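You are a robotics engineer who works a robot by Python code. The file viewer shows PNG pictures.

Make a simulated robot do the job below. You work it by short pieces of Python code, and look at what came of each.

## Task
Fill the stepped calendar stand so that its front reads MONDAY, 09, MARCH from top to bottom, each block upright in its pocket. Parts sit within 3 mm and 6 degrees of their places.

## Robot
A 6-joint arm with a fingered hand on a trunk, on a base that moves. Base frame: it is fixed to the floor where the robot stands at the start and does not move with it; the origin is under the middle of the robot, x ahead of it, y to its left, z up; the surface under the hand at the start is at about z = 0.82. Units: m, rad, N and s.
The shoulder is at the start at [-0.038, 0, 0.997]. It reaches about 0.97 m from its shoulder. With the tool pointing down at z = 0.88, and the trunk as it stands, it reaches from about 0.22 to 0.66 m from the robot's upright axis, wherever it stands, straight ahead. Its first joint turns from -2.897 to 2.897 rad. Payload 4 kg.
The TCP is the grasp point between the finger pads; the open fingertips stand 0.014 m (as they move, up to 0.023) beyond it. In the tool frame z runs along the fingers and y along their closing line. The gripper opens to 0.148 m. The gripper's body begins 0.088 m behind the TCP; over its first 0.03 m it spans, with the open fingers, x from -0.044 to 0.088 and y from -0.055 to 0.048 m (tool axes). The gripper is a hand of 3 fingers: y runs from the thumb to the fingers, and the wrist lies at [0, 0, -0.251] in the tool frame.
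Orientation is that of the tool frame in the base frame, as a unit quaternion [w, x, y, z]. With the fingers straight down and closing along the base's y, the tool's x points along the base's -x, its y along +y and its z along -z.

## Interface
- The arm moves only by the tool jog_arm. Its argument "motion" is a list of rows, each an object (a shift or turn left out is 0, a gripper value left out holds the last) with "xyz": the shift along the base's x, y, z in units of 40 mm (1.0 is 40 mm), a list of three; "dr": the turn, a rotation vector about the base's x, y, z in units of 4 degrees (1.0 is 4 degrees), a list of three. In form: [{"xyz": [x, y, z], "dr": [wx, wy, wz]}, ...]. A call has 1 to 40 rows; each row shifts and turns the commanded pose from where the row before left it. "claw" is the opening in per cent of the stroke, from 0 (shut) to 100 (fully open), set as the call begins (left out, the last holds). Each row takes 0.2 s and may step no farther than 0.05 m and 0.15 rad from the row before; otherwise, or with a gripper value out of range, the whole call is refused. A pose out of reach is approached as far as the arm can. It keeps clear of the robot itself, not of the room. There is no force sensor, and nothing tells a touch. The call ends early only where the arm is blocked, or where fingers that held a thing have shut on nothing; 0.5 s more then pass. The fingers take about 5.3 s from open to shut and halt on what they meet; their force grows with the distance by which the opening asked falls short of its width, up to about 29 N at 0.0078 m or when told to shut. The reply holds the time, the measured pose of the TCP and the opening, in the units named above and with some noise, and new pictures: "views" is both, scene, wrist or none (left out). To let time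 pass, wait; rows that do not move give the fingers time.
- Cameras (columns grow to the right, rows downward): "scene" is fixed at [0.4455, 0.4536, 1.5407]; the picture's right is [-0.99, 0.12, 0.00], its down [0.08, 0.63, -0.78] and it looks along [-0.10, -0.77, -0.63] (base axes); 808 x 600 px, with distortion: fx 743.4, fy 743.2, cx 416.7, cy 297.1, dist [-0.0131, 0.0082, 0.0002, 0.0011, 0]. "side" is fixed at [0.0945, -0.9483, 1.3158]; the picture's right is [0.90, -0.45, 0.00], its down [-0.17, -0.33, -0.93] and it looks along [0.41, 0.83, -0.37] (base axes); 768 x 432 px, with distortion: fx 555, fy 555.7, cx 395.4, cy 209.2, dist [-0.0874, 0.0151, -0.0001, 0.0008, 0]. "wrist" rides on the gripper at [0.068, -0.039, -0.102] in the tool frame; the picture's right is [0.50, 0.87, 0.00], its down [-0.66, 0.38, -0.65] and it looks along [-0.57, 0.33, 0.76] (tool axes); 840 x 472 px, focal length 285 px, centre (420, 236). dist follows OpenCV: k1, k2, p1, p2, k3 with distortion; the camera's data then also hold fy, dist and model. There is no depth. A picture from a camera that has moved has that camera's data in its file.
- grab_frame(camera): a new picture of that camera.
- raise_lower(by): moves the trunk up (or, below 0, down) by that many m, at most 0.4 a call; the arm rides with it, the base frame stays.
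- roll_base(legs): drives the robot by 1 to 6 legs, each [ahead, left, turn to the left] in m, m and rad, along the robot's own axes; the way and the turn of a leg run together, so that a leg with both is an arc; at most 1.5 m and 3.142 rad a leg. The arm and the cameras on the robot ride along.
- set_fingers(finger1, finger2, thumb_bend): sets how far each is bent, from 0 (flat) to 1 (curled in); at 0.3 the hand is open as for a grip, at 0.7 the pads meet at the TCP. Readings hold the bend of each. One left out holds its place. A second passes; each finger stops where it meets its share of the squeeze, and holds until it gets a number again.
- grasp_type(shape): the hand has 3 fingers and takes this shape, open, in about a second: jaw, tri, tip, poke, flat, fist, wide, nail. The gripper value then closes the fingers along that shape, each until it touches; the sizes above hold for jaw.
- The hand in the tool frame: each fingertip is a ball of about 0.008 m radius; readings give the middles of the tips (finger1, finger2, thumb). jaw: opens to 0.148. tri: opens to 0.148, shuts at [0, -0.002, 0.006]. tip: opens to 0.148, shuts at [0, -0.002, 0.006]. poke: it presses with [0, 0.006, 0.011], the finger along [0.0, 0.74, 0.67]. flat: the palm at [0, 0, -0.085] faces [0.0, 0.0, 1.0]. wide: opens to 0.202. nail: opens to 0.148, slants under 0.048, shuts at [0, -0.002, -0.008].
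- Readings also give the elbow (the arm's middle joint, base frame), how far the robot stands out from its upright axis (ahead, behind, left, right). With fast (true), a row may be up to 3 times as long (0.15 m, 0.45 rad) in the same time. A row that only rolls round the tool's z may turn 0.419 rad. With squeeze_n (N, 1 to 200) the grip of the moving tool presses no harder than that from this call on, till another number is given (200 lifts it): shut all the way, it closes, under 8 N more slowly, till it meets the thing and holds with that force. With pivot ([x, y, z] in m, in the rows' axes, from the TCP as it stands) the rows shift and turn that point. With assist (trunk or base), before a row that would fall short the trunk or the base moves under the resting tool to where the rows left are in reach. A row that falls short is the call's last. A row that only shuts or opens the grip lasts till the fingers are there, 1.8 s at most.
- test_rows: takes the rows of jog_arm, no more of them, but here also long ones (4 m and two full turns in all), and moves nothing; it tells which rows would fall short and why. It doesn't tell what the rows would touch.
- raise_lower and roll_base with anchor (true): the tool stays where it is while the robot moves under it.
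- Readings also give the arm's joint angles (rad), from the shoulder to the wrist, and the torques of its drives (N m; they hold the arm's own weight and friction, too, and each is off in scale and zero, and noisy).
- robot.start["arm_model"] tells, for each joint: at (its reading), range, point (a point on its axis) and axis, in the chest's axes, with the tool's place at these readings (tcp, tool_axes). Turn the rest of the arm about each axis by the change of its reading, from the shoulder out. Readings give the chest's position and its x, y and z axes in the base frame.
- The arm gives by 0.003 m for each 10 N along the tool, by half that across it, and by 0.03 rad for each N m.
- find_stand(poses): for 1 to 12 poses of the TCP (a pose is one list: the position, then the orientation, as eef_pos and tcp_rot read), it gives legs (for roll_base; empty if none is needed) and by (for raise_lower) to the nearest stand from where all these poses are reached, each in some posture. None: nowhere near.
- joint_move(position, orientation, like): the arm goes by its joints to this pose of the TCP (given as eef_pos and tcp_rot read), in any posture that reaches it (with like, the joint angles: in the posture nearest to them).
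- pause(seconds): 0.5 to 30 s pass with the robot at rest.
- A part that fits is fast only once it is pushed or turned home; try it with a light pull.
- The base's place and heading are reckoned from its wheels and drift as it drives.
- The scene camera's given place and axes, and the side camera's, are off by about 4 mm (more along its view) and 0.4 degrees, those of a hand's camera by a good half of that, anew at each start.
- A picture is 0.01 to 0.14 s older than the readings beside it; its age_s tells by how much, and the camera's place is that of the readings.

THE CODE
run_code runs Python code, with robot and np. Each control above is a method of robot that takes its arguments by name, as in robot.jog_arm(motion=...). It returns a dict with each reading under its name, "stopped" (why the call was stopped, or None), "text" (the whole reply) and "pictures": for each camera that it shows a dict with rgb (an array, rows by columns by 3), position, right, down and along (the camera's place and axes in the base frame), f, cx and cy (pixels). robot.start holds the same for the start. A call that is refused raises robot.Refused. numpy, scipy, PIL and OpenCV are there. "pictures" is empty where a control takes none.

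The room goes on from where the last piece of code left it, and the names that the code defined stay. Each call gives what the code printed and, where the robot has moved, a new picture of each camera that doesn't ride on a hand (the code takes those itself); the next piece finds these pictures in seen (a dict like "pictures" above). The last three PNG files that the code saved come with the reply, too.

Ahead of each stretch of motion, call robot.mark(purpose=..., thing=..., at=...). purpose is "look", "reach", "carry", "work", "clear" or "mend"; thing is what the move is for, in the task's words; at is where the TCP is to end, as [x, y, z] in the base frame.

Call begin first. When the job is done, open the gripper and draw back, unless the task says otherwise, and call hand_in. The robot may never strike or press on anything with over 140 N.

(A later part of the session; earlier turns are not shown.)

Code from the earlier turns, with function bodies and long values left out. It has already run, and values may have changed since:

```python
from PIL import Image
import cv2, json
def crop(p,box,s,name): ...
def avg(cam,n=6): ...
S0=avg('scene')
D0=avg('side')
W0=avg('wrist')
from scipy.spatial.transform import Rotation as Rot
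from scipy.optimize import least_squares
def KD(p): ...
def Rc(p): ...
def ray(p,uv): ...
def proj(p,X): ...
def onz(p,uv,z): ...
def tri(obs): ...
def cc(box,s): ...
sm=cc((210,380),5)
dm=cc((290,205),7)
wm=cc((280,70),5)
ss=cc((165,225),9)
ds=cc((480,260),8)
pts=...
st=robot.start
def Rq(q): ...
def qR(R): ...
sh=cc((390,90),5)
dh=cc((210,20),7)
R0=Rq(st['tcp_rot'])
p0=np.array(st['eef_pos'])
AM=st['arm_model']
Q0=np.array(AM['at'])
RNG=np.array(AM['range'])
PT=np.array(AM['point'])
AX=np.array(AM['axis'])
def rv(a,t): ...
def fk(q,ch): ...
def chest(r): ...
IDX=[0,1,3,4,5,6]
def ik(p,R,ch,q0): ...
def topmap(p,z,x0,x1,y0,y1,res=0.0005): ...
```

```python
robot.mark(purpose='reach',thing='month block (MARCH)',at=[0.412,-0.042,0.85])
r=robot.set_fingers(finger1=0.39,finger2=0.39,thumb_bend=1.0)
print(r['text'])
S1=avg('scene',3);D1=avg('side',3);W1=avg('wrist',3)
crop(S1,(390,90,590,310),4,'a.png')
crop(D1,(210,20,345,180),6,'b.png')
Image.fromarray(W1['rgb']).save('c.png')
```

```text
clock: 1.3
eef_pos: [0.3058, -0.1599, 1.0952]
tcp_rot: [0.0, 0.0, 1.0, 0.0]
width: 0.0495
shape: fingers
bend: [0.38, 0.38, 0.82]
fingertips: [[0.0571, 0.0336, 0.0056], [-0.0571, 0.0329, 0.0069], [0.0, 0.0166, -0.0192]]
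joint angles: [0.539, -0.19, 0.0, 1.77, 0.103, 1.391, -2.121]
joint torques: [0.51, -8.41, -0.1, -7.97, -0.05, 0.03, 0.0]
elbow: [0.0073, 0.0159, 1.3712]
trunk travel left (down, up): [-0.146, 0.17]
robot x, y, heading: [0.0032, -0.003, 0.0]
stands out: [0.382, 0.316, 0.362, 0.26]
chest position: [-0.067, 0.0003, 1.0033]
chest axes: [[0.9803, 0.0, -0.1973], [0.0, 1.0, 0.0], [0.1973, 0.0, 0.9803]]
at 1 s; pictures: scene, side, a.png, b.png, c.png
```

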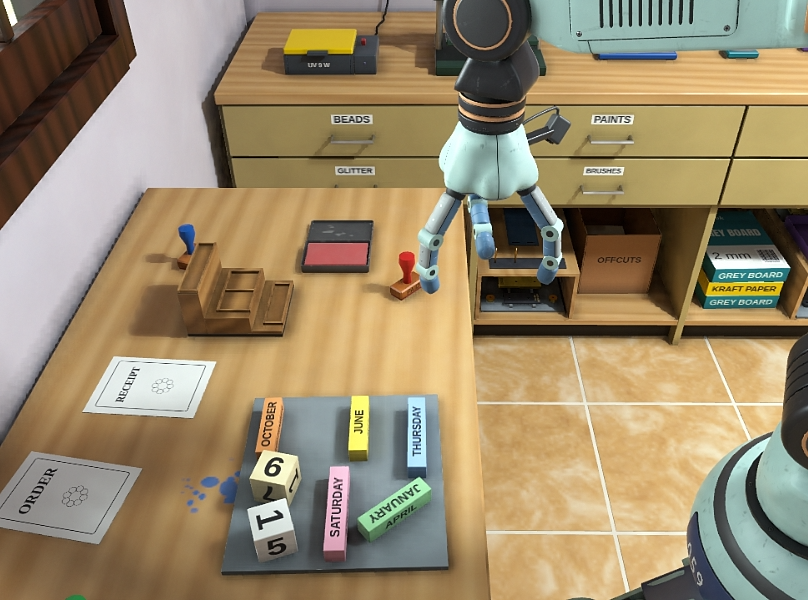

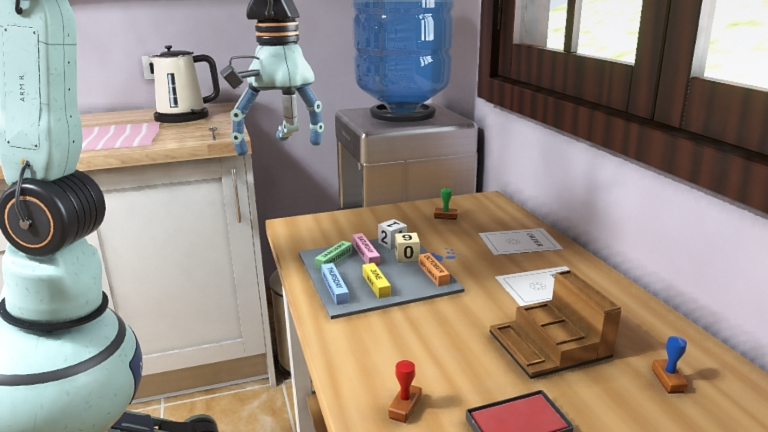

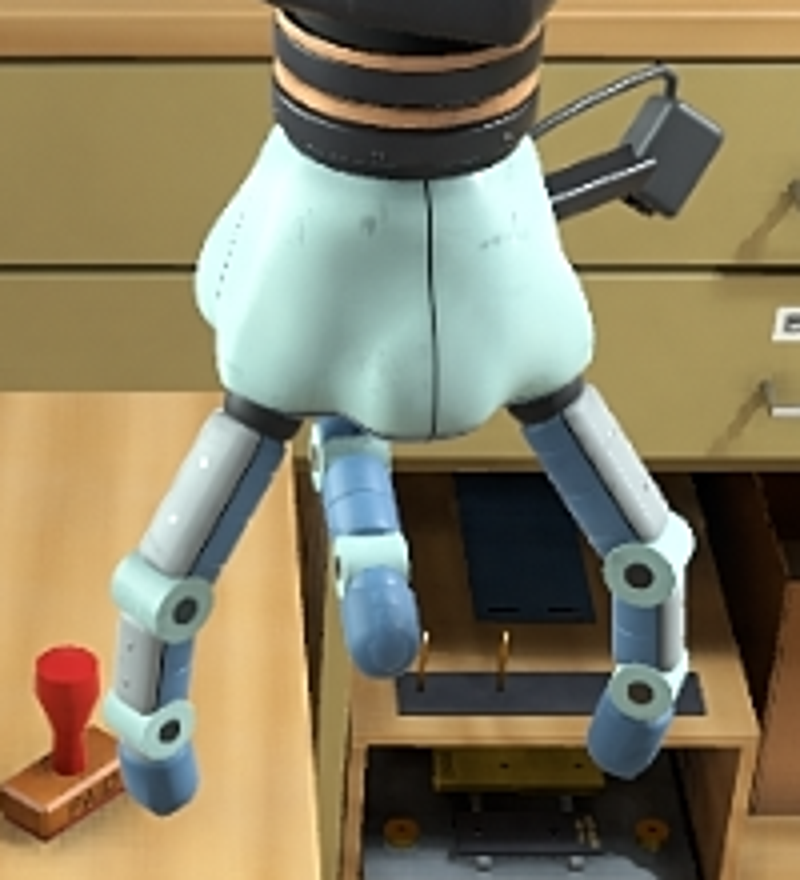

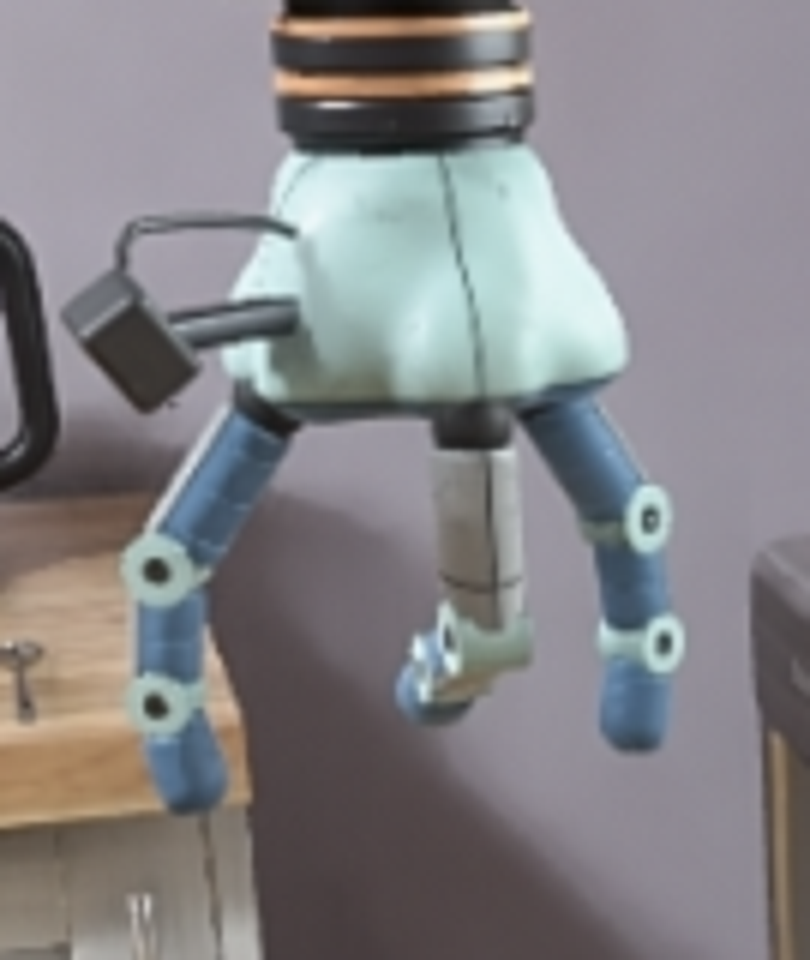

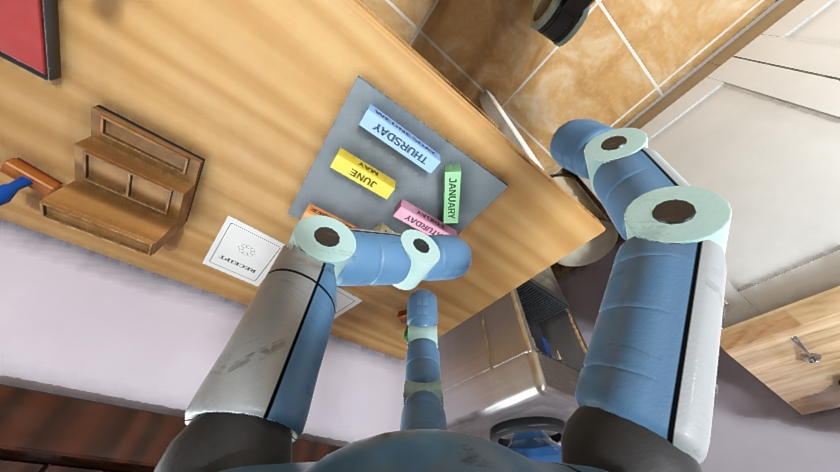

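```python
s4=cc((390,90),4); d6=cc((210,20),6)
def corr(p,c):
    q=dict(p); R=Rc(p); q['position']=np.array(p['position'])+R@c[:3]; R2=R@Rot.from_rotvec(c[3:6]).as_matrix()
    q['right'],q['down'],q['along']=R2.T; return q
def camname(p): return {808:'scene',768:'side',840:'wrist'}[p['rgb'].shape[1]]
known=[(p0+R0@[0.0711,0.0408,0.006],[(S0,sh(853,940)),(D0,dh(156,902))]),(p0+R0@[-0.071,0.0408,0.006],[(S0,sh(140,998)),(D0,dh(780,820))]),(p0+R0@[0,-0.082,0.006],[(S0,sh(390,630)),(D0,dh(646,1003))])]
SIG={'scene':np.r_[.004,.004,.007,[.007]*3],'side':np.r_[.004,.004,.007,[.007]*3],'wrist':np.r_[.002,.002,.003,[.004]*3]}
names=list(pts); X0=np.array([tri(pts[k])[0] for k in names])
def f(x):
    C=dict(zip(['scene','side','wrist'],x[:18].reshape(3,6))); X=x[18:].reshape(-1,3); res=[C[k]/SIG[k] for k in C]
    cs={id(p):corr(p,C[camname(p)]) for p in (S0,D0,W0)}
    for k,x3 in zip(names,X):
        for p,uv in pts[k]: res.append((proj(cs[id(p)],x3)[0]-uv)/0.4)
    for x3,o in known:
        for p,uv in o: res.append((proj(cs[id(p)],x3)[0]-uv)/1.0)
    return np.concatenate(res)
s=least_squares(f,np.r_[np.zeros(18),X0.ravel()],loss='soft_l1')
CAL=dict(zip(['scene','side','wrist'],s.x[:18].reshape(3,6)));print(CAL,np.std(s.fun))
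XB=dict(zip(names,s.x[18:].reshape(-1,3)))
for k in names: print(k,XB[k])
def C_(p): return corr(p,CAL[camname(p)])
for n,o in [('th k1',[(C_(D1),d6(487,640)),(C_(W1),np.array([330,236.]))]),('th k2',[(C_(S1),s4(372,565)),(C_(W1),np.array([420,258.]))]),('th tip',[(C_(S1),s4(384,642)),(C_(W1),np.array([450,257.]))]),
 ('f1k1',[(C_(S1),s4(650,560)),(C_(D1),d6(166,566))]),('f1k2',[(C_(S1),s4(650,680)),(C_(D1),d6(166,703))]),('f1t',[(C_(S1),s4(622,742)),(C_(D1),d6(193,778))])]:
    X,e=tri(o); print(n,R0.T@(X-p0),e)
W1=avg('wrist',6)
crop(W1,(30,95,220,265),6,'a.png')
```

```text
{'scene': array([-0.0017, -0.0033,  0.0053,  0.0028, -0.0049,  0.004 ]), 'side': array([ 0.0014,  0.0015,  0.0022, -0.003 , -0.0008,  0.0024]), 'wrist': array([-0.0014, -0.0006,  0.001 ,  0.0011, -0.001 , -0.0004])} 0.520340472028807
mat-- [ 0.3394 -0.2253  0.8256]
mat+- [ 0.5779 -0.2487  0.8267]
mat-+ [0.3642 0.0224 0.8255]
blue-- [ 0.3595 -0.2008  0.849 ]
blue+- [ 0.3806 -0.2036  0.8487]
blue++ [ 0.3938 -0.0945  0.8489]
blue-+ [ 0.3727 -0.0919  0.8495]
yel+- [ 0.4516 -0.2154  0.8489]
yel++ [ 0.46   -0.1277  0.8495]
cr-- [ 0.517  -0.1102  0.8682]
cr+- [ 0.5566 -0.1248  0.8684]
cr++ [ 0.5711 -0.0854  0.8693]
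cr-+ [ 0.5316 -0.0712  0.8688]
wh-- [ 0.5307 -0.0544  0.8685]
wh+- [ 0.5715 -0.0451  0.8686]
wh++ [ 0.562  -0.0044  0.8695]
wh-+ [ 0.5221 -0.0136  0.8683]
st top -+ [ 0.6511 -0.3863  0.9057]
st top ++ [ 0.6784 -0.3898  0.9056]
st top -- [ 0.6361 -0.5016  0.9065]
st top +- [ 0.6633 -0.5055  0.9064]
st mid -+ [ 0.588  -0.3771  0.8571]
st mid -- [ 0.5726 -0.4951  0.8566]
st low -+ [ 0.544  -0.3708  0.8323]
st low -- [ 0.5287 -0.4887  0.8333]
st bot -+ [ 0.5446 -0.3706  0.8225]
th k1 [ 0.0012 -0.036  -0.0343] [array([-1. ,  1.2]), array([-3. ,  6.4])]
th k2 [ 0.0009 -0.0031 -0.0257] [array([1. , 0.7]), array([-2.5,  2. ])]
th tip [-0.      0.0135 -0.0148] [array([-0.3, -0.1]), array([ 0.5, -0.4])]
f1k1 [ 0.0597  0.0329 -0.0467] [array([ 0.2, -0. ]), array([0.1, 0. ])]
f1k2 [ 0.0629  0.0348 -0.0122] [array([ 0.1, -0. ]), array([0.1, 0. ])]
f1t [0.0582 0.0336 0.0074] [array([ 0.2, -0. ]), array([0.1, 0. ])]
at 1 s; pictures: a.png
```

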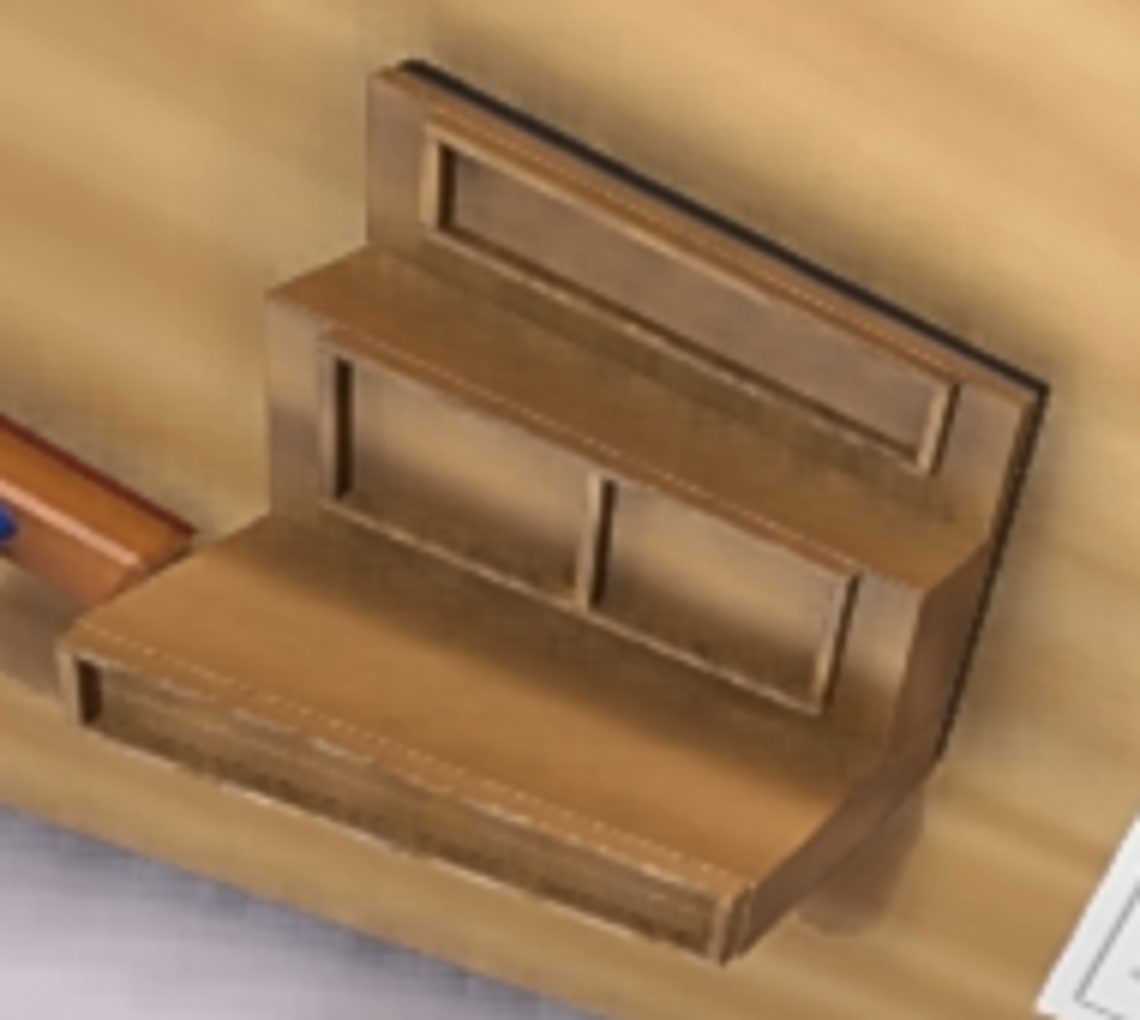

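```python
d2r=np.pi/180
def RT(phi,tau=0,sig=0):
    # phi: azimuth of the thumb's side; tau: tilt about tool x (thumb up +); sig: tilt about tool y
    u=np.array([np.cos(phi*d2r),np.sin(phi*d2r),0]); z=np.array([0,0,-1.]); y=-u; x=np.cross(y,z)
    return np.c_[x,y,z]@rv([1,0,0],tau*d2r)@rv([0,1,0],sig*d2r)
print(RT(0,80))
def wrap(a): return (a+np.pi)%(2*np.pi)-np.pi
def sols(p,R,ch):
    w=ch[1].T@(p-0.251*R[:,2]-ch[0])-PT[1]; j1=-np.arctan2(w[1],w[0])
    for j5 in (0.3,1.5,-1.5):
        q,e=ik(p,R,ch,[j1,0.3,0,1.6,j5,1.0,0]); q=wrap(q)
        if e<1e-3 and q[3]>-0.2: break
    q2=q.copy(); q2[4]=wrap(q[4]+np.pi); q2[5]=-q[5]; q2[6]=wrap(q[6]+np.pi)
    return q,q2,e,np.linalg.norm(w)
def at(c,R,off): return np.array(c)-R@np.array(off)
OG=[0,0.030,0.006];OB=[0,0.0364,0.006];OC=[0,-0.021,0.013]
cand={'g pick':([0.413,-0.047,0.839],RT(-57.2,77),OG),'g place':([0.551,-0.4315,0.846],RT(-7.3,-10),OG),
'b pick':([0.377,-0.148,0.838],RT(-7,-25),OB),'b down':([0.46,-0.33,0.834],RT(-7,65),OB),'b down2':([0.46,-0.33,0.834],RT(-20,65),OB),'b pick2':([0.46,-0.33,0.834],RT(-7,-20),OB),'b place':([0.657,-0.446,0.915],RT(-7.3,70),OB),'b placeV':([0.657,-0.446,0.915],RT(172.7,-20),OB),
'c pickA':([0.544,-0.098,0.848],RT(160,0,-40),OC),'c pickB':([0.544,-0.098,0.848],RT(-20,0,40),OC),'c placeA':([0.601,-0.462,0.878],RT(82.7,0,50),OC),'c placeB':([0.601,-0.462,0.878],RT(-97.3,0,-50),OC),
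'w pick':([0.547,-0.029,0.848],RT(192.5),OC),'w place':([0.607,-0.416,0.878],RT(-7.3),OC)}
for b in [(0.08,-0.03),(0.06,-0.08),(0.04,-0.15)]:
    ch=chest(st); ch=(ch[0]+[b[0],b[1],0],ch[1]); print(b)
    for k,(c,R,o) in cand.items():
        q,q2,e,d=sols(at(c,R,o),R,ch); print('  %-9s'%k,np.round(q[IDX]/d2r),np.round(q2[4:]/d2r),round(e,4),round(d,3),np.round(R[:,2],2))
print(RNG/d2r)
```

```text
[[ 0.     -0.1736  0.9848]
 [-1.      0.      0.    ]
 [ 0.     -0.9848 -0.1736]]
(0.08, -0.03)
  g pick    [-37.  29. 141. -86.  84.  -1.] [ 94. -84. 179.] 0.0 0.312 [ 0.53 -0.82 -0.22]
  g place   [ 37.  61.  25.   2.  93. 151.] [-178.  -93.  -29.] 0.0 0.719 [-0.17  0.02 -0.98]
  b pick    [ 17.  22. 105.  -1.  66. 171.] [179. -66.  -9.] 0.0 0.497 [-0.42  0.05 -0.91]
  b down    [ 54.  23. 136. 127.  63.  18.] [ -53.  -63. -162.] 0.0 0.341 [ 0.9  -0.11 -0.42]
  b down2   [ 47.  21. 141. 148.  60.  14.] [ -32.  -60. -166.] 0.0 0.311 [ 0.85 -0.31 -0.42]
  b pick2   [ 31.  40.  72.  -2.  77. 156.] [178. -77. -24.] 0.0 0.628 [-0.34  0.04 -0.94]
  b place   [ 46.  33.  93. 118.  45.  47.] [ -62.  -45. -133.] 0.0 0.549 [ 0.93 -0.12 -0.34]
  b placeV  [ 41.  38.  63.  22.  55. -43.] [-158.  -55.  137.] 0.0 0.652 [ 0.34 -0.04 -0.94]
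  c pickA   [ -9.  34.  84. -37.  77.  46.] [ 143.  -77. -134.] 0.0 0.588 [-0.22 -0.6  -0.77]
  c pickB   [ -11.   29.   93.  -37.   74. -130.] [143. -74.  50.] 0.0 0.551 [-0.22 -0.6  -0.77]
  c placeA  [ 52.  34.  91.  87.  39. -20.] [-93. -39. 160.] 0.0 0.558 [ 0.76 -0.1  -0.64]
  c placeB  [ 48.  30.  98. -87. -36. -25.] [ 93.  36. 155.] 0.0 0.53 [ 0.76 -0.1  -0.64]
  w pick    [ -1.  20.  96.  -0.  52. -12.] [180. -52. 168.] 0.0 0.537 [ 0.  0. -1.]
  w place   [ 37.  44.  52.   7.  75. 149.] [-173.  -75.  -31.] 0.0 0.681 [ 0.  0. -1.]
(0.06, -0.08)
  g pick    [-42.  31. 133. -81.  86.  -7.] [ 99. -86. 173.] 0.0 0.358 [ 0.53 -0.82 -0.22]
  g place   [ 32.  55.  36.   2.  88. 155.] [-178.  -88.  -25.] 0.0 0.709 [-0.17  0.02 -0.98]
  b pick    [ 10.  23. 104.   1.  67. 176.] [-179.  -67.   -4.] 0.0 0.506 [-0.42  0.05 -0.91]
  b down    [ 45.  21. 141. 137.  62.  15.] [ -43.  -62. -165.] 0.0 0.316 [ 0.9  -0.11 -0.42]
  b down2   [ 37.  18. 145. 159.  60.  10.] [ -21.  -60. -170.] 0.0 0.293 [ 0.85 -0.31 -0.42]
  b pick2   [ 26.  38.  74.  -2.  76. 161.] [178. -76. -19.] 0.0 0.622 [-0.34  0.04 -0.94]
  b place   [ 41.  30.  98. 125.  42.  42.] [ -55.  -42. -138.] 0.0 0.53 [ 0.93 -0.12 -0.34]
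  b placeV  [ 36.  35.  68.  20.  51. -38.] [-160.  -51.  142.] 0.0 0.639 [ 0.34 -0.04 -0.94]
  c pickA   [-13.  38.  75. -35.  82.  47.] [ 145.  -82. -133.] 0.0 0.616 [-0.22 -0.6  -0.77]
  c pickB   [ -15.   33.   85.  -35.   80. -129.] [145. -80.  51.] 0.0 0.582 [-0.22 -0.6  -0.77]
  c placeA  [ 46.  31.  97.  93.  34. -24.] [-87. -34. 156.] 0.0 0.535 [ 0.76 -0.1  -0.64]
  c placeB  [ 43.  27. 103. -81. -32. -28.] [ 99.  32. 152.] 0.0 0.51 [ 0.76 -0.1  -0.64]
  w pick    [-6. 24. 91. -1. 54. -6.] [179. -54. 174.] 0.0 0.56 [ 0.  0. -1.]
  w place   [ 32.  41.  56.   6.  73. 154.] [-174.  -73.  -26.] 0.0 0.671 [ 0.  0. -1.]
(0.04, -0.15)
  g pick    [-47.  35. 121. -76.  89. -14.] [104. -89. 166.] 0.0 0.421 [ 0.53 -0.82 -0.22]
  g place   [ 26.  50.  45.   2.  84. 161.] [-178.  -84.  -19.] 0.0 0.694 [-0.17  0.02 -0.98]
  b pick    [   2.   24.  101.    3.   69. -176.] [-177.  -69.    4.] 0.0 0.519 [-0.42  0.05 -0.91]
  b down    [ 32.  18. 145. 151.  61.  10.] [ -29.  -61. -170.] 0.0 0.287 [ 0.9  -0.11 -0.42]
  b down2   [ 23.  16. 148. 175.  59.   5.] [  -5.  -59. -175.] 0.0 0.275 [ 0.85 -0.31 -0.42]
  b pick2   [ 19.  37.  76.  -1.  76. 168.] [179. -76. -12.] 0.0 0.614 [-0.34  0.04 -0.94]
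  b place   [ 33.  27. 104. 137.  39.  34.] [ -43.  -39. -146.] 0.0 0.506 [ 0.93 -0.12 -0.34]
  b placeV  [ 30.  31.  74.  17.  47. -31.] [-163.  -47.  149.] 0.0 0.62 [ 0.34 -0.04 -0.94]
  c pickA   [-19.  44.  63. -33.  90.  48.] [ 147.  -90. -132.] 0.0 0.654 [-0.22 -0.6  -0.77]
  c pickB   [ -21.   39.   74.  -33.   87. -127.] [147. -87.  53.] 0.0 0.622 [-0.22 -0.6  -0.77]
  c placeA  [ 39.  26. 104. 103.  29. -30.] [-77. -29. 150.] 0.0 0.503 [ 0.76 -0.1  -0.64]
  c placeB  [ 35.  23. 108. -70. -26. -35.] [110.  26. 145.] 0.0 0.483 [ 0.76 -0.1  -0.64]
  w pick    [-13.  28.  83.  -3.  58.   2.] [ 177.  -58. -178.] 0.0 0.59 [ 0.  0. -1.]
  w place   [ 26.  37.  62.   5.  71. 160.] [-175.  -71.  -20.] 0.0 0.657 [ 0.  0. -1.]
[[-164.      164.    ]
 [ -84.0002  118.0001]
 [   0.        0.    ]
 [   2.0002  146.9998]
 [-164.      164.    ]
 [-115.0001  115.0001]
 [-172.0002  172.0002]]
at 1 s; pictures: none, as the robot has not moved
```

```python
print('wheel',onz(C_(W1),[560,22],0.06),onz(C_(D1),[200,422],0.1),onz(C_(S1),[640,597],0.12))
print('leg',onz(C_(W1),[487,93],0.0),onz(C_(D1),[278,385],0.0))
print('table corner',onz(C_(D1),[267,220],0.822),onz(C_(W1),[604,226],0.822))
crop(D1,(0,230,340,432),3.5,'a.png'); crop(W1,(440,0,700,260),4,'b.png')
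def rows_between(pa,Ra,pb,Rb,n):
    dv=Rot.from_matrix(Rb@Ra.T).as_rotvec()
    return [dict(xyz=list((pb-pa)/n/0.04),dr=list(dv/n/(4*d2r))) for i in range(n)]
def jpath(qa,qb,ch,n):
    return [fk(qa+(qb-qa)*t,ch)[:2] for t in np.linspace(0,1,n+1)[1:]]
def torows(pa,Ra,poses):
    out=[]
    for pb,Rb in poses: out+=rows_between(pa,Ra,pb,Rb,1); pa,Ra=pb,Rb
    return out
cand['b down']=([0.49,-0.325,0.834],RT(-7,65),OB);cand['b pick2']=([0.49,-0.325,0.834],RT(-7,-20),OB)
b=np.array([0.10,-0.02,0]); ch0=chest(st)
Q={}
for k,(c,R,o) in cand.items():
    q,q2,e,d=sols(at(c,R,o)-b,R,ch0); Q[k]=q if q[5]>0 else q2; print('  %-9s'%k,np.round(Q[k][IDX]/d2r),round(e,4),round(d,3))
qa=np.array(st['joint angles']);poses=[]
for k in ['g pick','g place','b pick','b down','b pick2','b place']:
    poses+=jpath(qa,Q[k],ch0,6); qa=Q[k]
t=robot.test_rows(motion=torows(p0,R0,poses)); print(t['text'])
print(robot.find_stand(poses=[list(at(c,R,o))+qR(R) for k,(c,R,o) in cand.items() if k in('g pick','g place','b pick','b down','b pick2','b place','c pickA','c placeA','w pick','w place')])['text'])
```

```text
wheel [0.0819 0.2234 0.06  ] [0.1356 0.4712 0.1   ] [-0.0909 -0.2801  0.12  ]
leg [0.3699 0.1723 0.    ] [0.424 0.659 0.   ]
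table corner [0.3501 0.2196 0.822 ] [0.3436 0.2164 0.822 ]
  g pick    [-38.  28. 145. -86.  84.   3.] 0.0 0.29
  g place   [ 38.  56.  35.   2.  88. 149.] 0.0 0.709
  b pick    [ 19.  21. 109.  -2.  64. 169.] 0.0 0.481
  b down    [ 53.  24. 134. 127.  62.  19.] 0.0 0.351
  b down2   [ 51.  21. 142. 144.  62.  14.] 0.0 0.306
  b pick2   [ 31.  42.  68.  -2.  79. 156.] 0.0 0.639
  b place   [ 48.  33.  95. 117.  47.  47.] 0.0 0.543
  b placeV  [ 43.  37.  67.  24.  54. -46.] 0.0 0.644
  c pickA   [ -8.  31.  89. -38.  74.  47.] 0.0 0.567
  c pickB   [ -10.   26.   98.  -38.   72. -129.] 0.0 0.53
  c placeA  [ 54.  34.  92.  87.  40. -22.] 0.0 0.553
  c placeB  [ 51.  30.  99.  92.  38. 154.] 0.0 0.525
  w pick    [  1.  18. 101.   0.  50. -13.] 0.0 0.518
  w place   [ 39.  42.  56.   7.  73. 147.] 0.0 0.671
every row is in reach
fingertips at the last pose, as now bent (base frame): [[0.551, -0.483, 0.918], [0.566, -0.37, 0.918], [0.541, -0.424, 0.942]]
legs: [[0.15, -0.075, 0.0], [0.0, 0.0, 0.262]]
by: 0.1
at 1 s; pictures: scene, side, a.png, b.png
```

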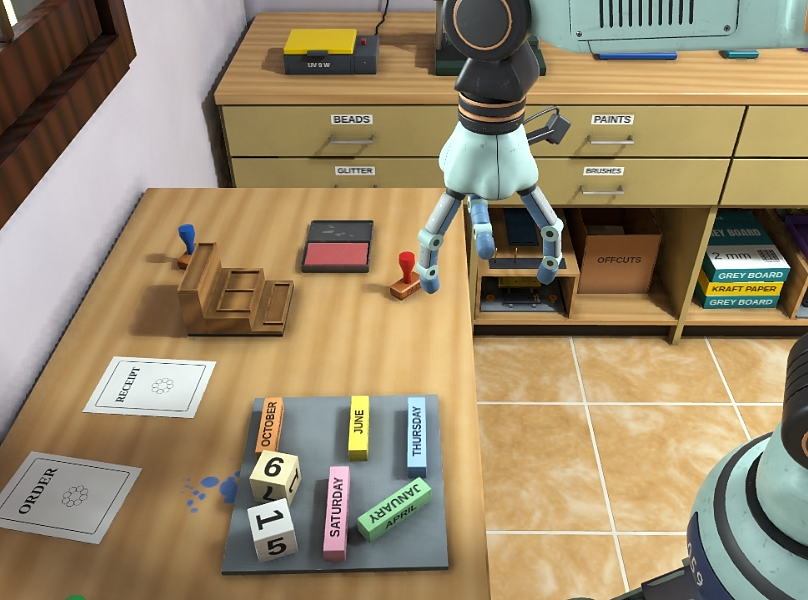

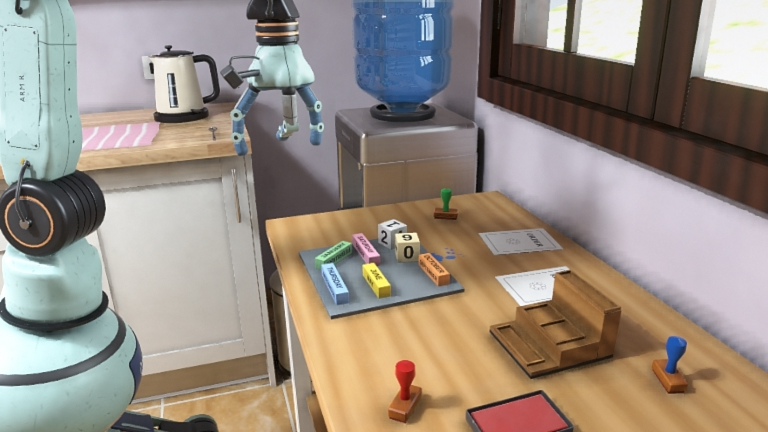

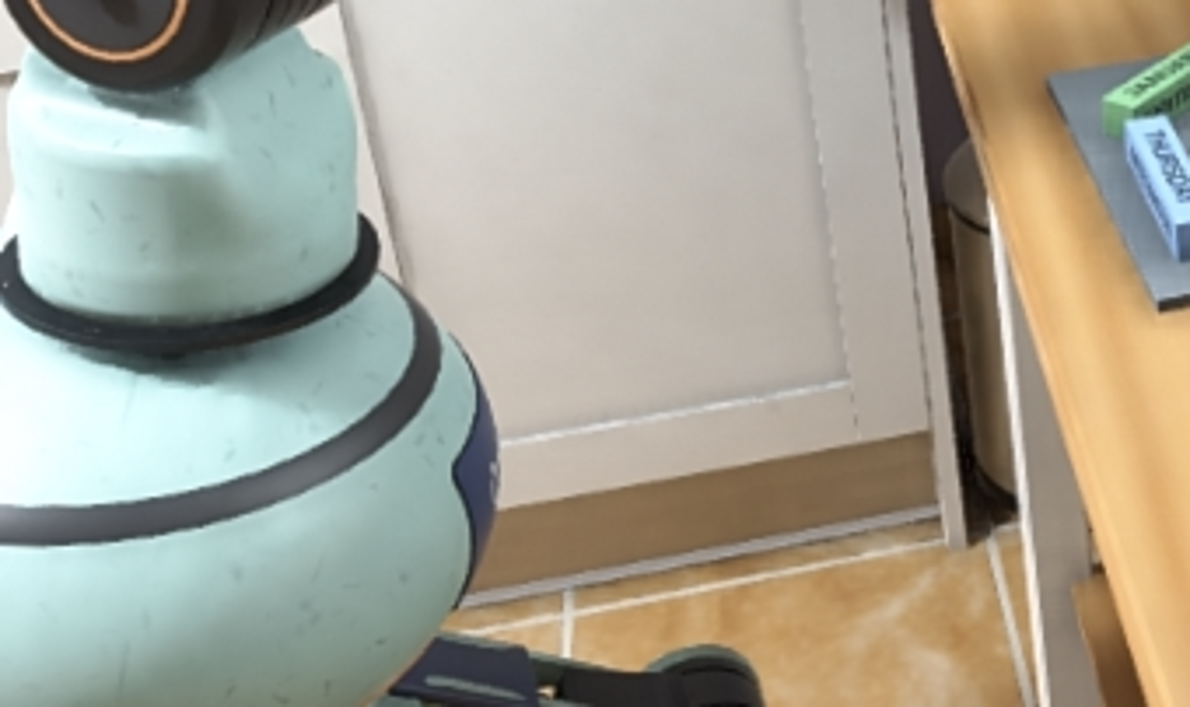

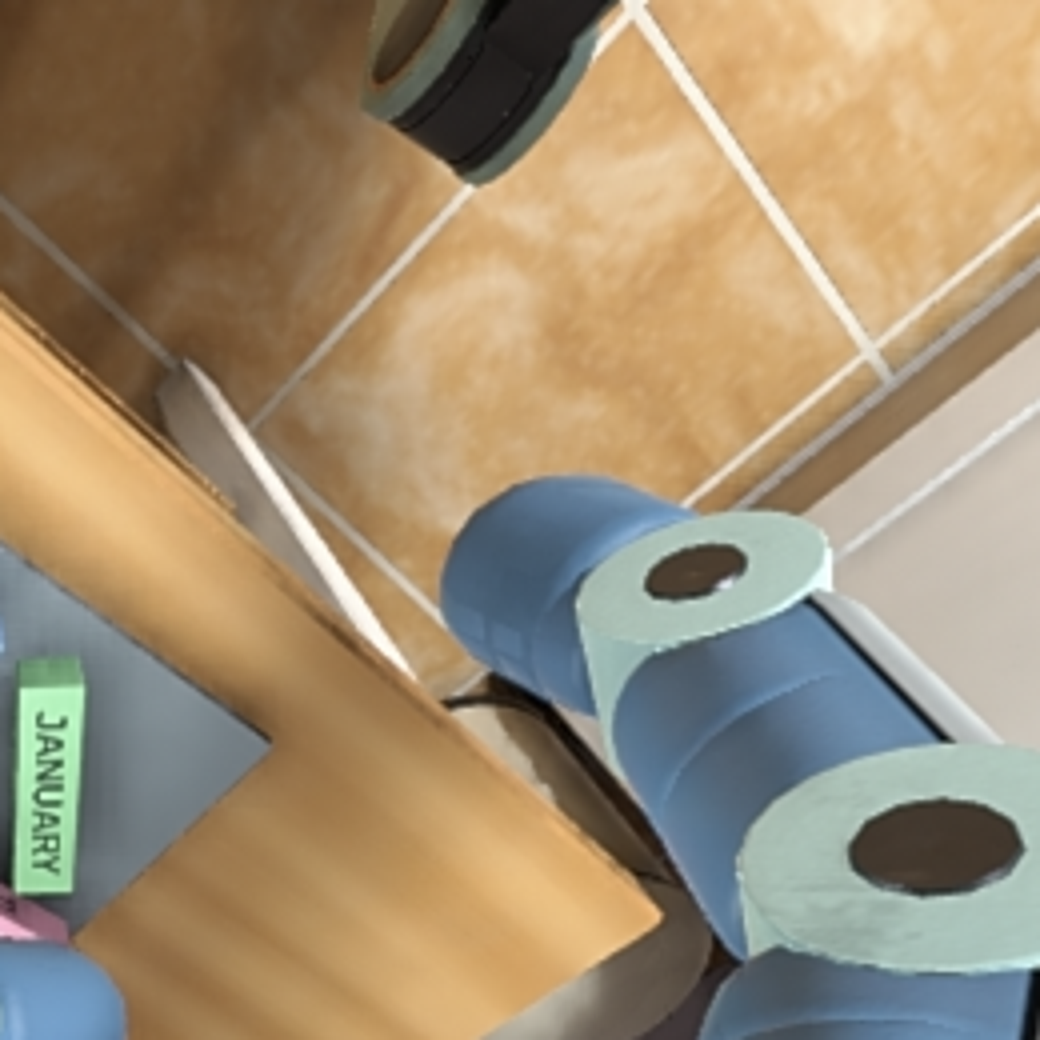

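```python
from scipy.spatial.transform import Slerp
def Rz(a): return rv([0,0,1],a*d2r)
ZM=0.8265
OBJ={}
def fromcorners(cs,h):
    cs=np.array(cs); c=cs.mean(0); u=(cs[1]-cs[0]+cs[2]-cs[3])/2; v=(cs[3]-cs[0]+cs[2]-cs[1])/2
    a=np.arctan2(u[1]*np.linalg.norm(u)-v[0]*np.linalg.norm(v),u[0]*np.linalg.norm(u)+v[1]*np.linalg.norm(v))
    return np.array([c[0],c[1],a/d2r]),np.linalg.norm(u),np.linalg.norm(v)
Sc=C_(S0)
for k,cs,h in [('green',[(1107,541),(1048,482),(737,694),(797,757)],.022),('pink',[(697,430),(601,432),(567,853),(678,850)],.022),('blue',[(1075,86),(991,87),(988,434),(1081,433)],.022),('yellow',[(794,79),(710,80),(694,349),(788,348)],.022),('cream',[(441,381),(270,348),(197,491),(374,526)],.042),('white',[(380,591),(186,647),(222,806),(418,749)],.042),('orange',[(361,88),(277,90),(226,361),(318,359)],.022)]:
    o=fromcorners([onz(Sc,sm(*c),ZM+h) for c in cs],h); OBJ[k]=o[0]; print(k,o)
def finger_chain(tip,i):
    e=np.array([[.866,.5,0],[-.866,.5,0],[0,-1,0]][i]); r_=np.dot(tip,e)
    rs=[-0.0166,0.008,0.066,0.082]
    k1=np.interp(r_,rs,[0.036,0.042,0.067,0.067])*e+[0,0,np.interp(r_,rs,[-0.036,-0.036,-0.047,-0.046])]
    k2=np.interp(r_,rs,[0.003,0.022,0.071,0.078])*e+[0,0,np.interp(r_,rs,[-0.026,-0.008,-0.013,-0.014])]
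    return [0.036*e+[0,0,-0.092],k1,k2,np.array(tip)]
def hand_spheres(tips):
    S=[]
    for i,t in enumerate(tips):
        c=finger_chain(t,i)
        for a,b,ra,rb in zip(c[:-1],c[1:],[.011,.011,.010],[.011,.010,.008]):
            for s in np.linspace(0,1,6): S.append(np.r_[a+(b-a)*s,ra+(rb-ra)*s])
    for a in np.arange(0,360,30)*d2r: S.append([.034*np.cos(a),.034*np.sin(a),-0.102,0.015])
    S+=[[0,0,-.13,.04],[0,0,-.16,.034],[0,0,-.19,.04],[0,0,-.251,.065],[.074,-.043,-.11,.02]]
    return np.array(S)
DIM=dict(green=[.022,.088,.022],yellow=[.022,.088,.022],orange=[.022,.088,.022],blue=[.022,.11,.022],pink=[.022,.11,.022],cream=[.042]*3,white=[.042]*3)
def world0():
    B={k:(np.r_[v[:2],ZM+DIM[k][2]/2],Rz(v[2]),np.array(DIM[k])/2) for k,v in OBJ.items()}
    B['mat']=(np.array([.471,-.113,ZM-.0025]),Rz(-5.6),np.array([.12,.125,.0025]))
    return B
FIX={'table':(np.array([.578,-.28,.802]),Rz(-8),np.array([.295,.46,.02])),'redstamp':(np.array([.362,-.456,.857]),Rz(0),np.array([.022,.022,.036])),'pad':(np.array([.455,-.585,.829]),Rz(-7),np.array([.055,.07,.009])),'bluestamp':(np.array([.712,-.58,.857]),Rz(0),np.array([.022,.022,.036]))}
def sdbox(P,b):
    q=np.abs((P-b[0])@b[1])-b[2]; return np.linalg.norm(np.maximum(q,0),axis=1)+np.minimum(q.max(1),0)
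def clear(poses,tips,B):
    S=hand_spheres(tips); out={}
    for k,b in {**B,**FIX}.items():
        d=np.array([sdbox(p+S[:,:3]@R.T,b)-S[:,3] for p,R in poses]); i=np.unravel_index(d.argmin(),d.shape)
        if d.min()<0.03: out[k]=(round(float(d.min())*1000,1),int(i[0]),int(i[1]))
    return out
def cur(): return np.array(r['eef_pos']),Rq(r['tcp_rot'])
def resample(poses,vs=0.035,ws=0.12,ease=True):
    P=np.array([p for p,R in poses]); Rs=Rot.from_matrix([R for p,R in poses])
    ds_=np.maximum(np.linalg.norm(np.diff(P,axis=0),axis=1)/vs,(Rs[1:]*Rs[:-1].inv()).magnitude()/ws)+1e-9
    s=np.r_[0,np.cumsum(ds_)]; n=int(np.ceil(s[-1]+(1 if ease and s[-1]>1 else 0)))
    w=np.ones(n)
    if ease and n>2: w[0]=w[-1]=0.5
    t=np.minimum(np.cumsum(w)/w.sum()*s[-1],s[-1]); sl=Slerp(s,Rs)
    return [(np.array([np.interp(x,s,P[:,i]) for i in range(3)]),sl(x).as_matrix()) for x in t]
def jtrack(poses,q=None,ch=None):
    q=np.array(r['joint angles']) if q is None else q; ch=ch or chest(r); out=[]
    for p,R in poses:
        q,e=ik(p,R,ch,q); out.append(np.r_[q[IDX]/d2r,e*1000])
    return np.round(out)
def run(poses,**kw):
    global r
    rows=torows(*cur(),poses)
    r=robot.jog_arm(motion=rows,**kw); p,R=cur()
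    print('stopped',r['stopped'],'pos',p,'err mm',np.round((p-poses[-1][0])*1000,1),'deg',np.round(Rot.from_matrix(R@poses[-1][1].T).as_rotvec()/d2r,2),'q',np.round(np.array(r['joint angles'])[IDX]/d2r),'tips',r['fingertips'],r['bend'])
def line(pb,Rb=None,vs=0.02,ws=0.1,**kw):
    pa,Ra=cur(); run(resample([(pa,Ra),(np.array(pb),Ra if Rb is None else Rb)],vs,ws),**kw)
g=OBJ['green']; Rg=RT(g[2],77); pg=at([g[0],g[1],ZM+.0135],Rg,OG)
ph=pg+[0,0,0.045]-0.02*Rg[:,2]
q,q2,e,d=sols(ph,Rg,chest(r)); qh=q if q[5]>0 else q2
path=resample([cur()]+jpath(np.array(r['joint angles']),qh,chest(r),30))
print(len(path)); print(np.array([p for p,R in path])); print(jtrack(path)); print(clear(path,r['fingertips'],world0())); print(clear([(pg,Rg)],r['fingertips'],world0()))
```

```text
green (array([  0.4131,  -0.0473, -57.4019]), np.float64(0.02093156917378817), np.float64(0.08739279055426076))
pink (array([ 0.4768, -0.0515, -5.446 ]), np.float64(0.022674749772848665), np.float64(0.10920430137233349))
blue (array([ 0.3766, -0.1481, -6.9085]), np.float64(0.02140363395996289), np.float64(0.10944070809361815))
yellow (array([ 0.4448, -0.1707, -5.5185]), np.float64(0.02180674318750704), np.float64(0.08703830770157894))
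cream (array([  0.5442,  -0.0981, -20.6103]), np.float64(0.04173039135440556), np.float64(0.041334172117788205))
white (array([ 0.5466, -0.0295, 12.3337]), np.float64(0.041396918445395524), np.float64(0.04118856490825042))
orange (array([ 0.5546, -0.1815, -5.8388]), np.float64(0.02151364890876836), np.float64(0.08730157732175496))
19
[[ 0.3014 -0.1603  1.0831]
 [ 0.2922 -0.1611  1.0607]
 [ 0.2837 -0.1624  1.0409]
 [ 0.2766 -0.1644  1.0238]
 [ 0.2718 -0.1668  1.0095]
 [ 0.2698 -0.1692  0.9977]
 [ 0.271  -0.1711  0.9883]
 [ 0.2754 -0.1719  0.9806]
 [ 0.2828 -0.1711  0.9743]
 [ 0.2927 -0.1682  0.9689]
 [ 0.305  -0.1627  0.964 ]
 [ 0.3187 -0.1544  0.9593]
 [ 0.3332 -0.1433  0.9545]
 [ 0.3481 -0.129   0.9494]
 [ 0.3626 -0.112   0.9439]
 [ 0.3762 -0.092   0.9378]
 [ 0.3884 -0.0696  0.9312]
 [ 0.3987 -0.0447  0.9239]
 [ 0.4031 -0.0316  0.9201]]
[[  29.  -10.  102.    3.   80. -118.    0.]
 [  26.   -8.  104.   -3.   80. -112.    0.]
 [  22.   -6.  106.   -8.   80. -106.    0.]
 [  18.   -4.  108.  -14.   80. -100.    0.]
 [  15.   -2.  110.  -20.   80.  -93.    0.]
 [  11.   -0.  112.  -26.   80.  -87.    0.]
 [   7.    2.  114.  -32.   81.  -80.    0.]
 [   4.    3.  116.  -38.   81.  -74.    0.]
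 [   0.    5.  118.  -44.   81.  -68.    0.]
 [  -3.    7.  120.  -49.   81.  -62.    0.]
 [  -7.    9.  121.  -55.   81.  -56.    0.]
 [ -10.   11.  123.  -60.   81.  -50.    0.]
 [ -13.   12.  125.  -65.   81.  -45.    0.]
 [ -16.   14.  126.  -70.   81.  -39.    0.]
 [ -19.   16.  128.  -75.   82.  -34.    0.]
 [ -22.   17.  130.  -80.   82.  -29.    0.]
 [ -25.   19.  131.  -84.   82.  -24.    0.]
 [ -28.   20.  133.  -89.   82.  -19.    0.]
 [ -29.   21.  133.  -91.   82.  -16.    0.]]
{}
{'green': (5.1, 0, 17), 'pink': (-0.4, 0, 35), 'blue': (9.1, 0, 17), 'mat': (2.1, 0, 17), 'table': (6.6, 0, 17)}
at 1 s; pictures: none, as the robot has not moved
```

```python
SHOTS=[]
def shot(cam='wrist',n=4,tag=''):
    p=avg(cam,n); p['tcp']=cur(); p['tips']=r['fingertips']; p['tag']=tag; SHOTS.append(p); return p
for p,t in ((S0,st),(D0,st),(W0,st),(W1,r)):
    p['tcp']=(p0,R0);p['tips']=t['fingertips'];p['tag']='start';SHOTS.append(p)
robot.mark(purpose='reach',thing='month block (MARCH)',at=[float(x) for x in pg])
pa,Ra=cur()
ph=pg+[0,0,0.05]-0.02*Rg[:,2]
n=len(path); ts=np.linspace(0,1,n+1)[1:]
pp=[(pa+(ph-pa)*np.array([t,t,0.6*t+0.4*t*t]),R) for t,(p,R) in zip(ts,path)]
pp=resample([cur()]+pp)
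print(jtrack(pp)[::3],clear(pp,r['fingertips'],world0()))
run(pp[:11]); Wa=shot(tag='start')
run(pp[11:]); Wb=shot(tag='start'); Sb=shot('scene',tag='start'); Db=shot('side',tag='start')
Image.fromarray(Wa['rgb']).save('a.png');crop(Wb,(0,0,840,472),1.6,'b.png')
print(r['text'])
```

```text
[[  27.   -9.  100.    3.   81. -117.    0.]
 [  12.   -0.   94.  -14.   91.  -96.    0.]
 [  -1.    7.   95.  -29.   96.  -80.    0.]
 [ -13.   12.  102.  -44.   96.  -66.    0.]
 [ -22.   15.  112.  -59.   92.  -51.    0.]
 [ -27.   17.  124.  -75.   86.  -34.    0.]
 [ -30.   20.  133.  -91.   82.  -17.    0.]] {}
stopped None pos [ 0.3621 -0.085   1.0136] err mm [-0.1  0.6  0.3] deg [ 0.02 -0.2   0.02] q [-16.  13. 105. -49.  95. -61.] tips [[0.0571, 0.0336, 0.0056], [-0.0571, 0.0329, 0.0069], [0.0, 0.0274, -0.041]] [0.38, 0.39, 1.0]
stopped None pos [ 0.404  -0.0312  0.9246] err mm [ 0.9  0.4 -0.5] deg [-0.2   0.15 -0.27] q [-30.  20. 133. -91.  82. -17.] tips [[0.0571, 0.0336, 0.0056], [-0.0571, 0.0329, 0.0069], [-0.0003, 0.0274, -0.0425]] [0.39, 0.39, 1.0]
clock: 6.1
eef_pos: [0.404, -0.0312, 0.9246]
tcp_rot: [0.172, -0.219, 0.751, -0.599]
width: 0.0605
shape: fingers
bend: [0.39, 0.39, 1.0]
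fingertips: [[0.0571, 0.0336, 0.0056], [-0.0571, 0.0329, 0.0069], [-0.0003, 0.0274, -0.0425]]
joint angles: [-0.515, 0.356, 0.0, 2.328, -1.59, 1.433, -0.297]
joint torques: [-0.86, -14.35, -0.25, -2.94, -0.4, 0.88, -0.06]
elbow: [0.1685, 0.0844, 1.2986]
joints allow a turn about the tool's z of: [3.316, -2.618]
trunk travel left (down, up): [-0.146, 0.17]
robot x, y, heading: [0.0032, -0.003, 0.0]
stands out: [0.464, 0.316, 0.362, 0.26]
chest position: [-0.0671, 0.0003, 1.0033]
chest axes: [[0.9804, 0.0, -0.1973], [0.0, 1.0, 0.0001], [0.1973, -0.0001, 0.9804]]
at 6 s; pictures: scene, side, a.png, b.png
```

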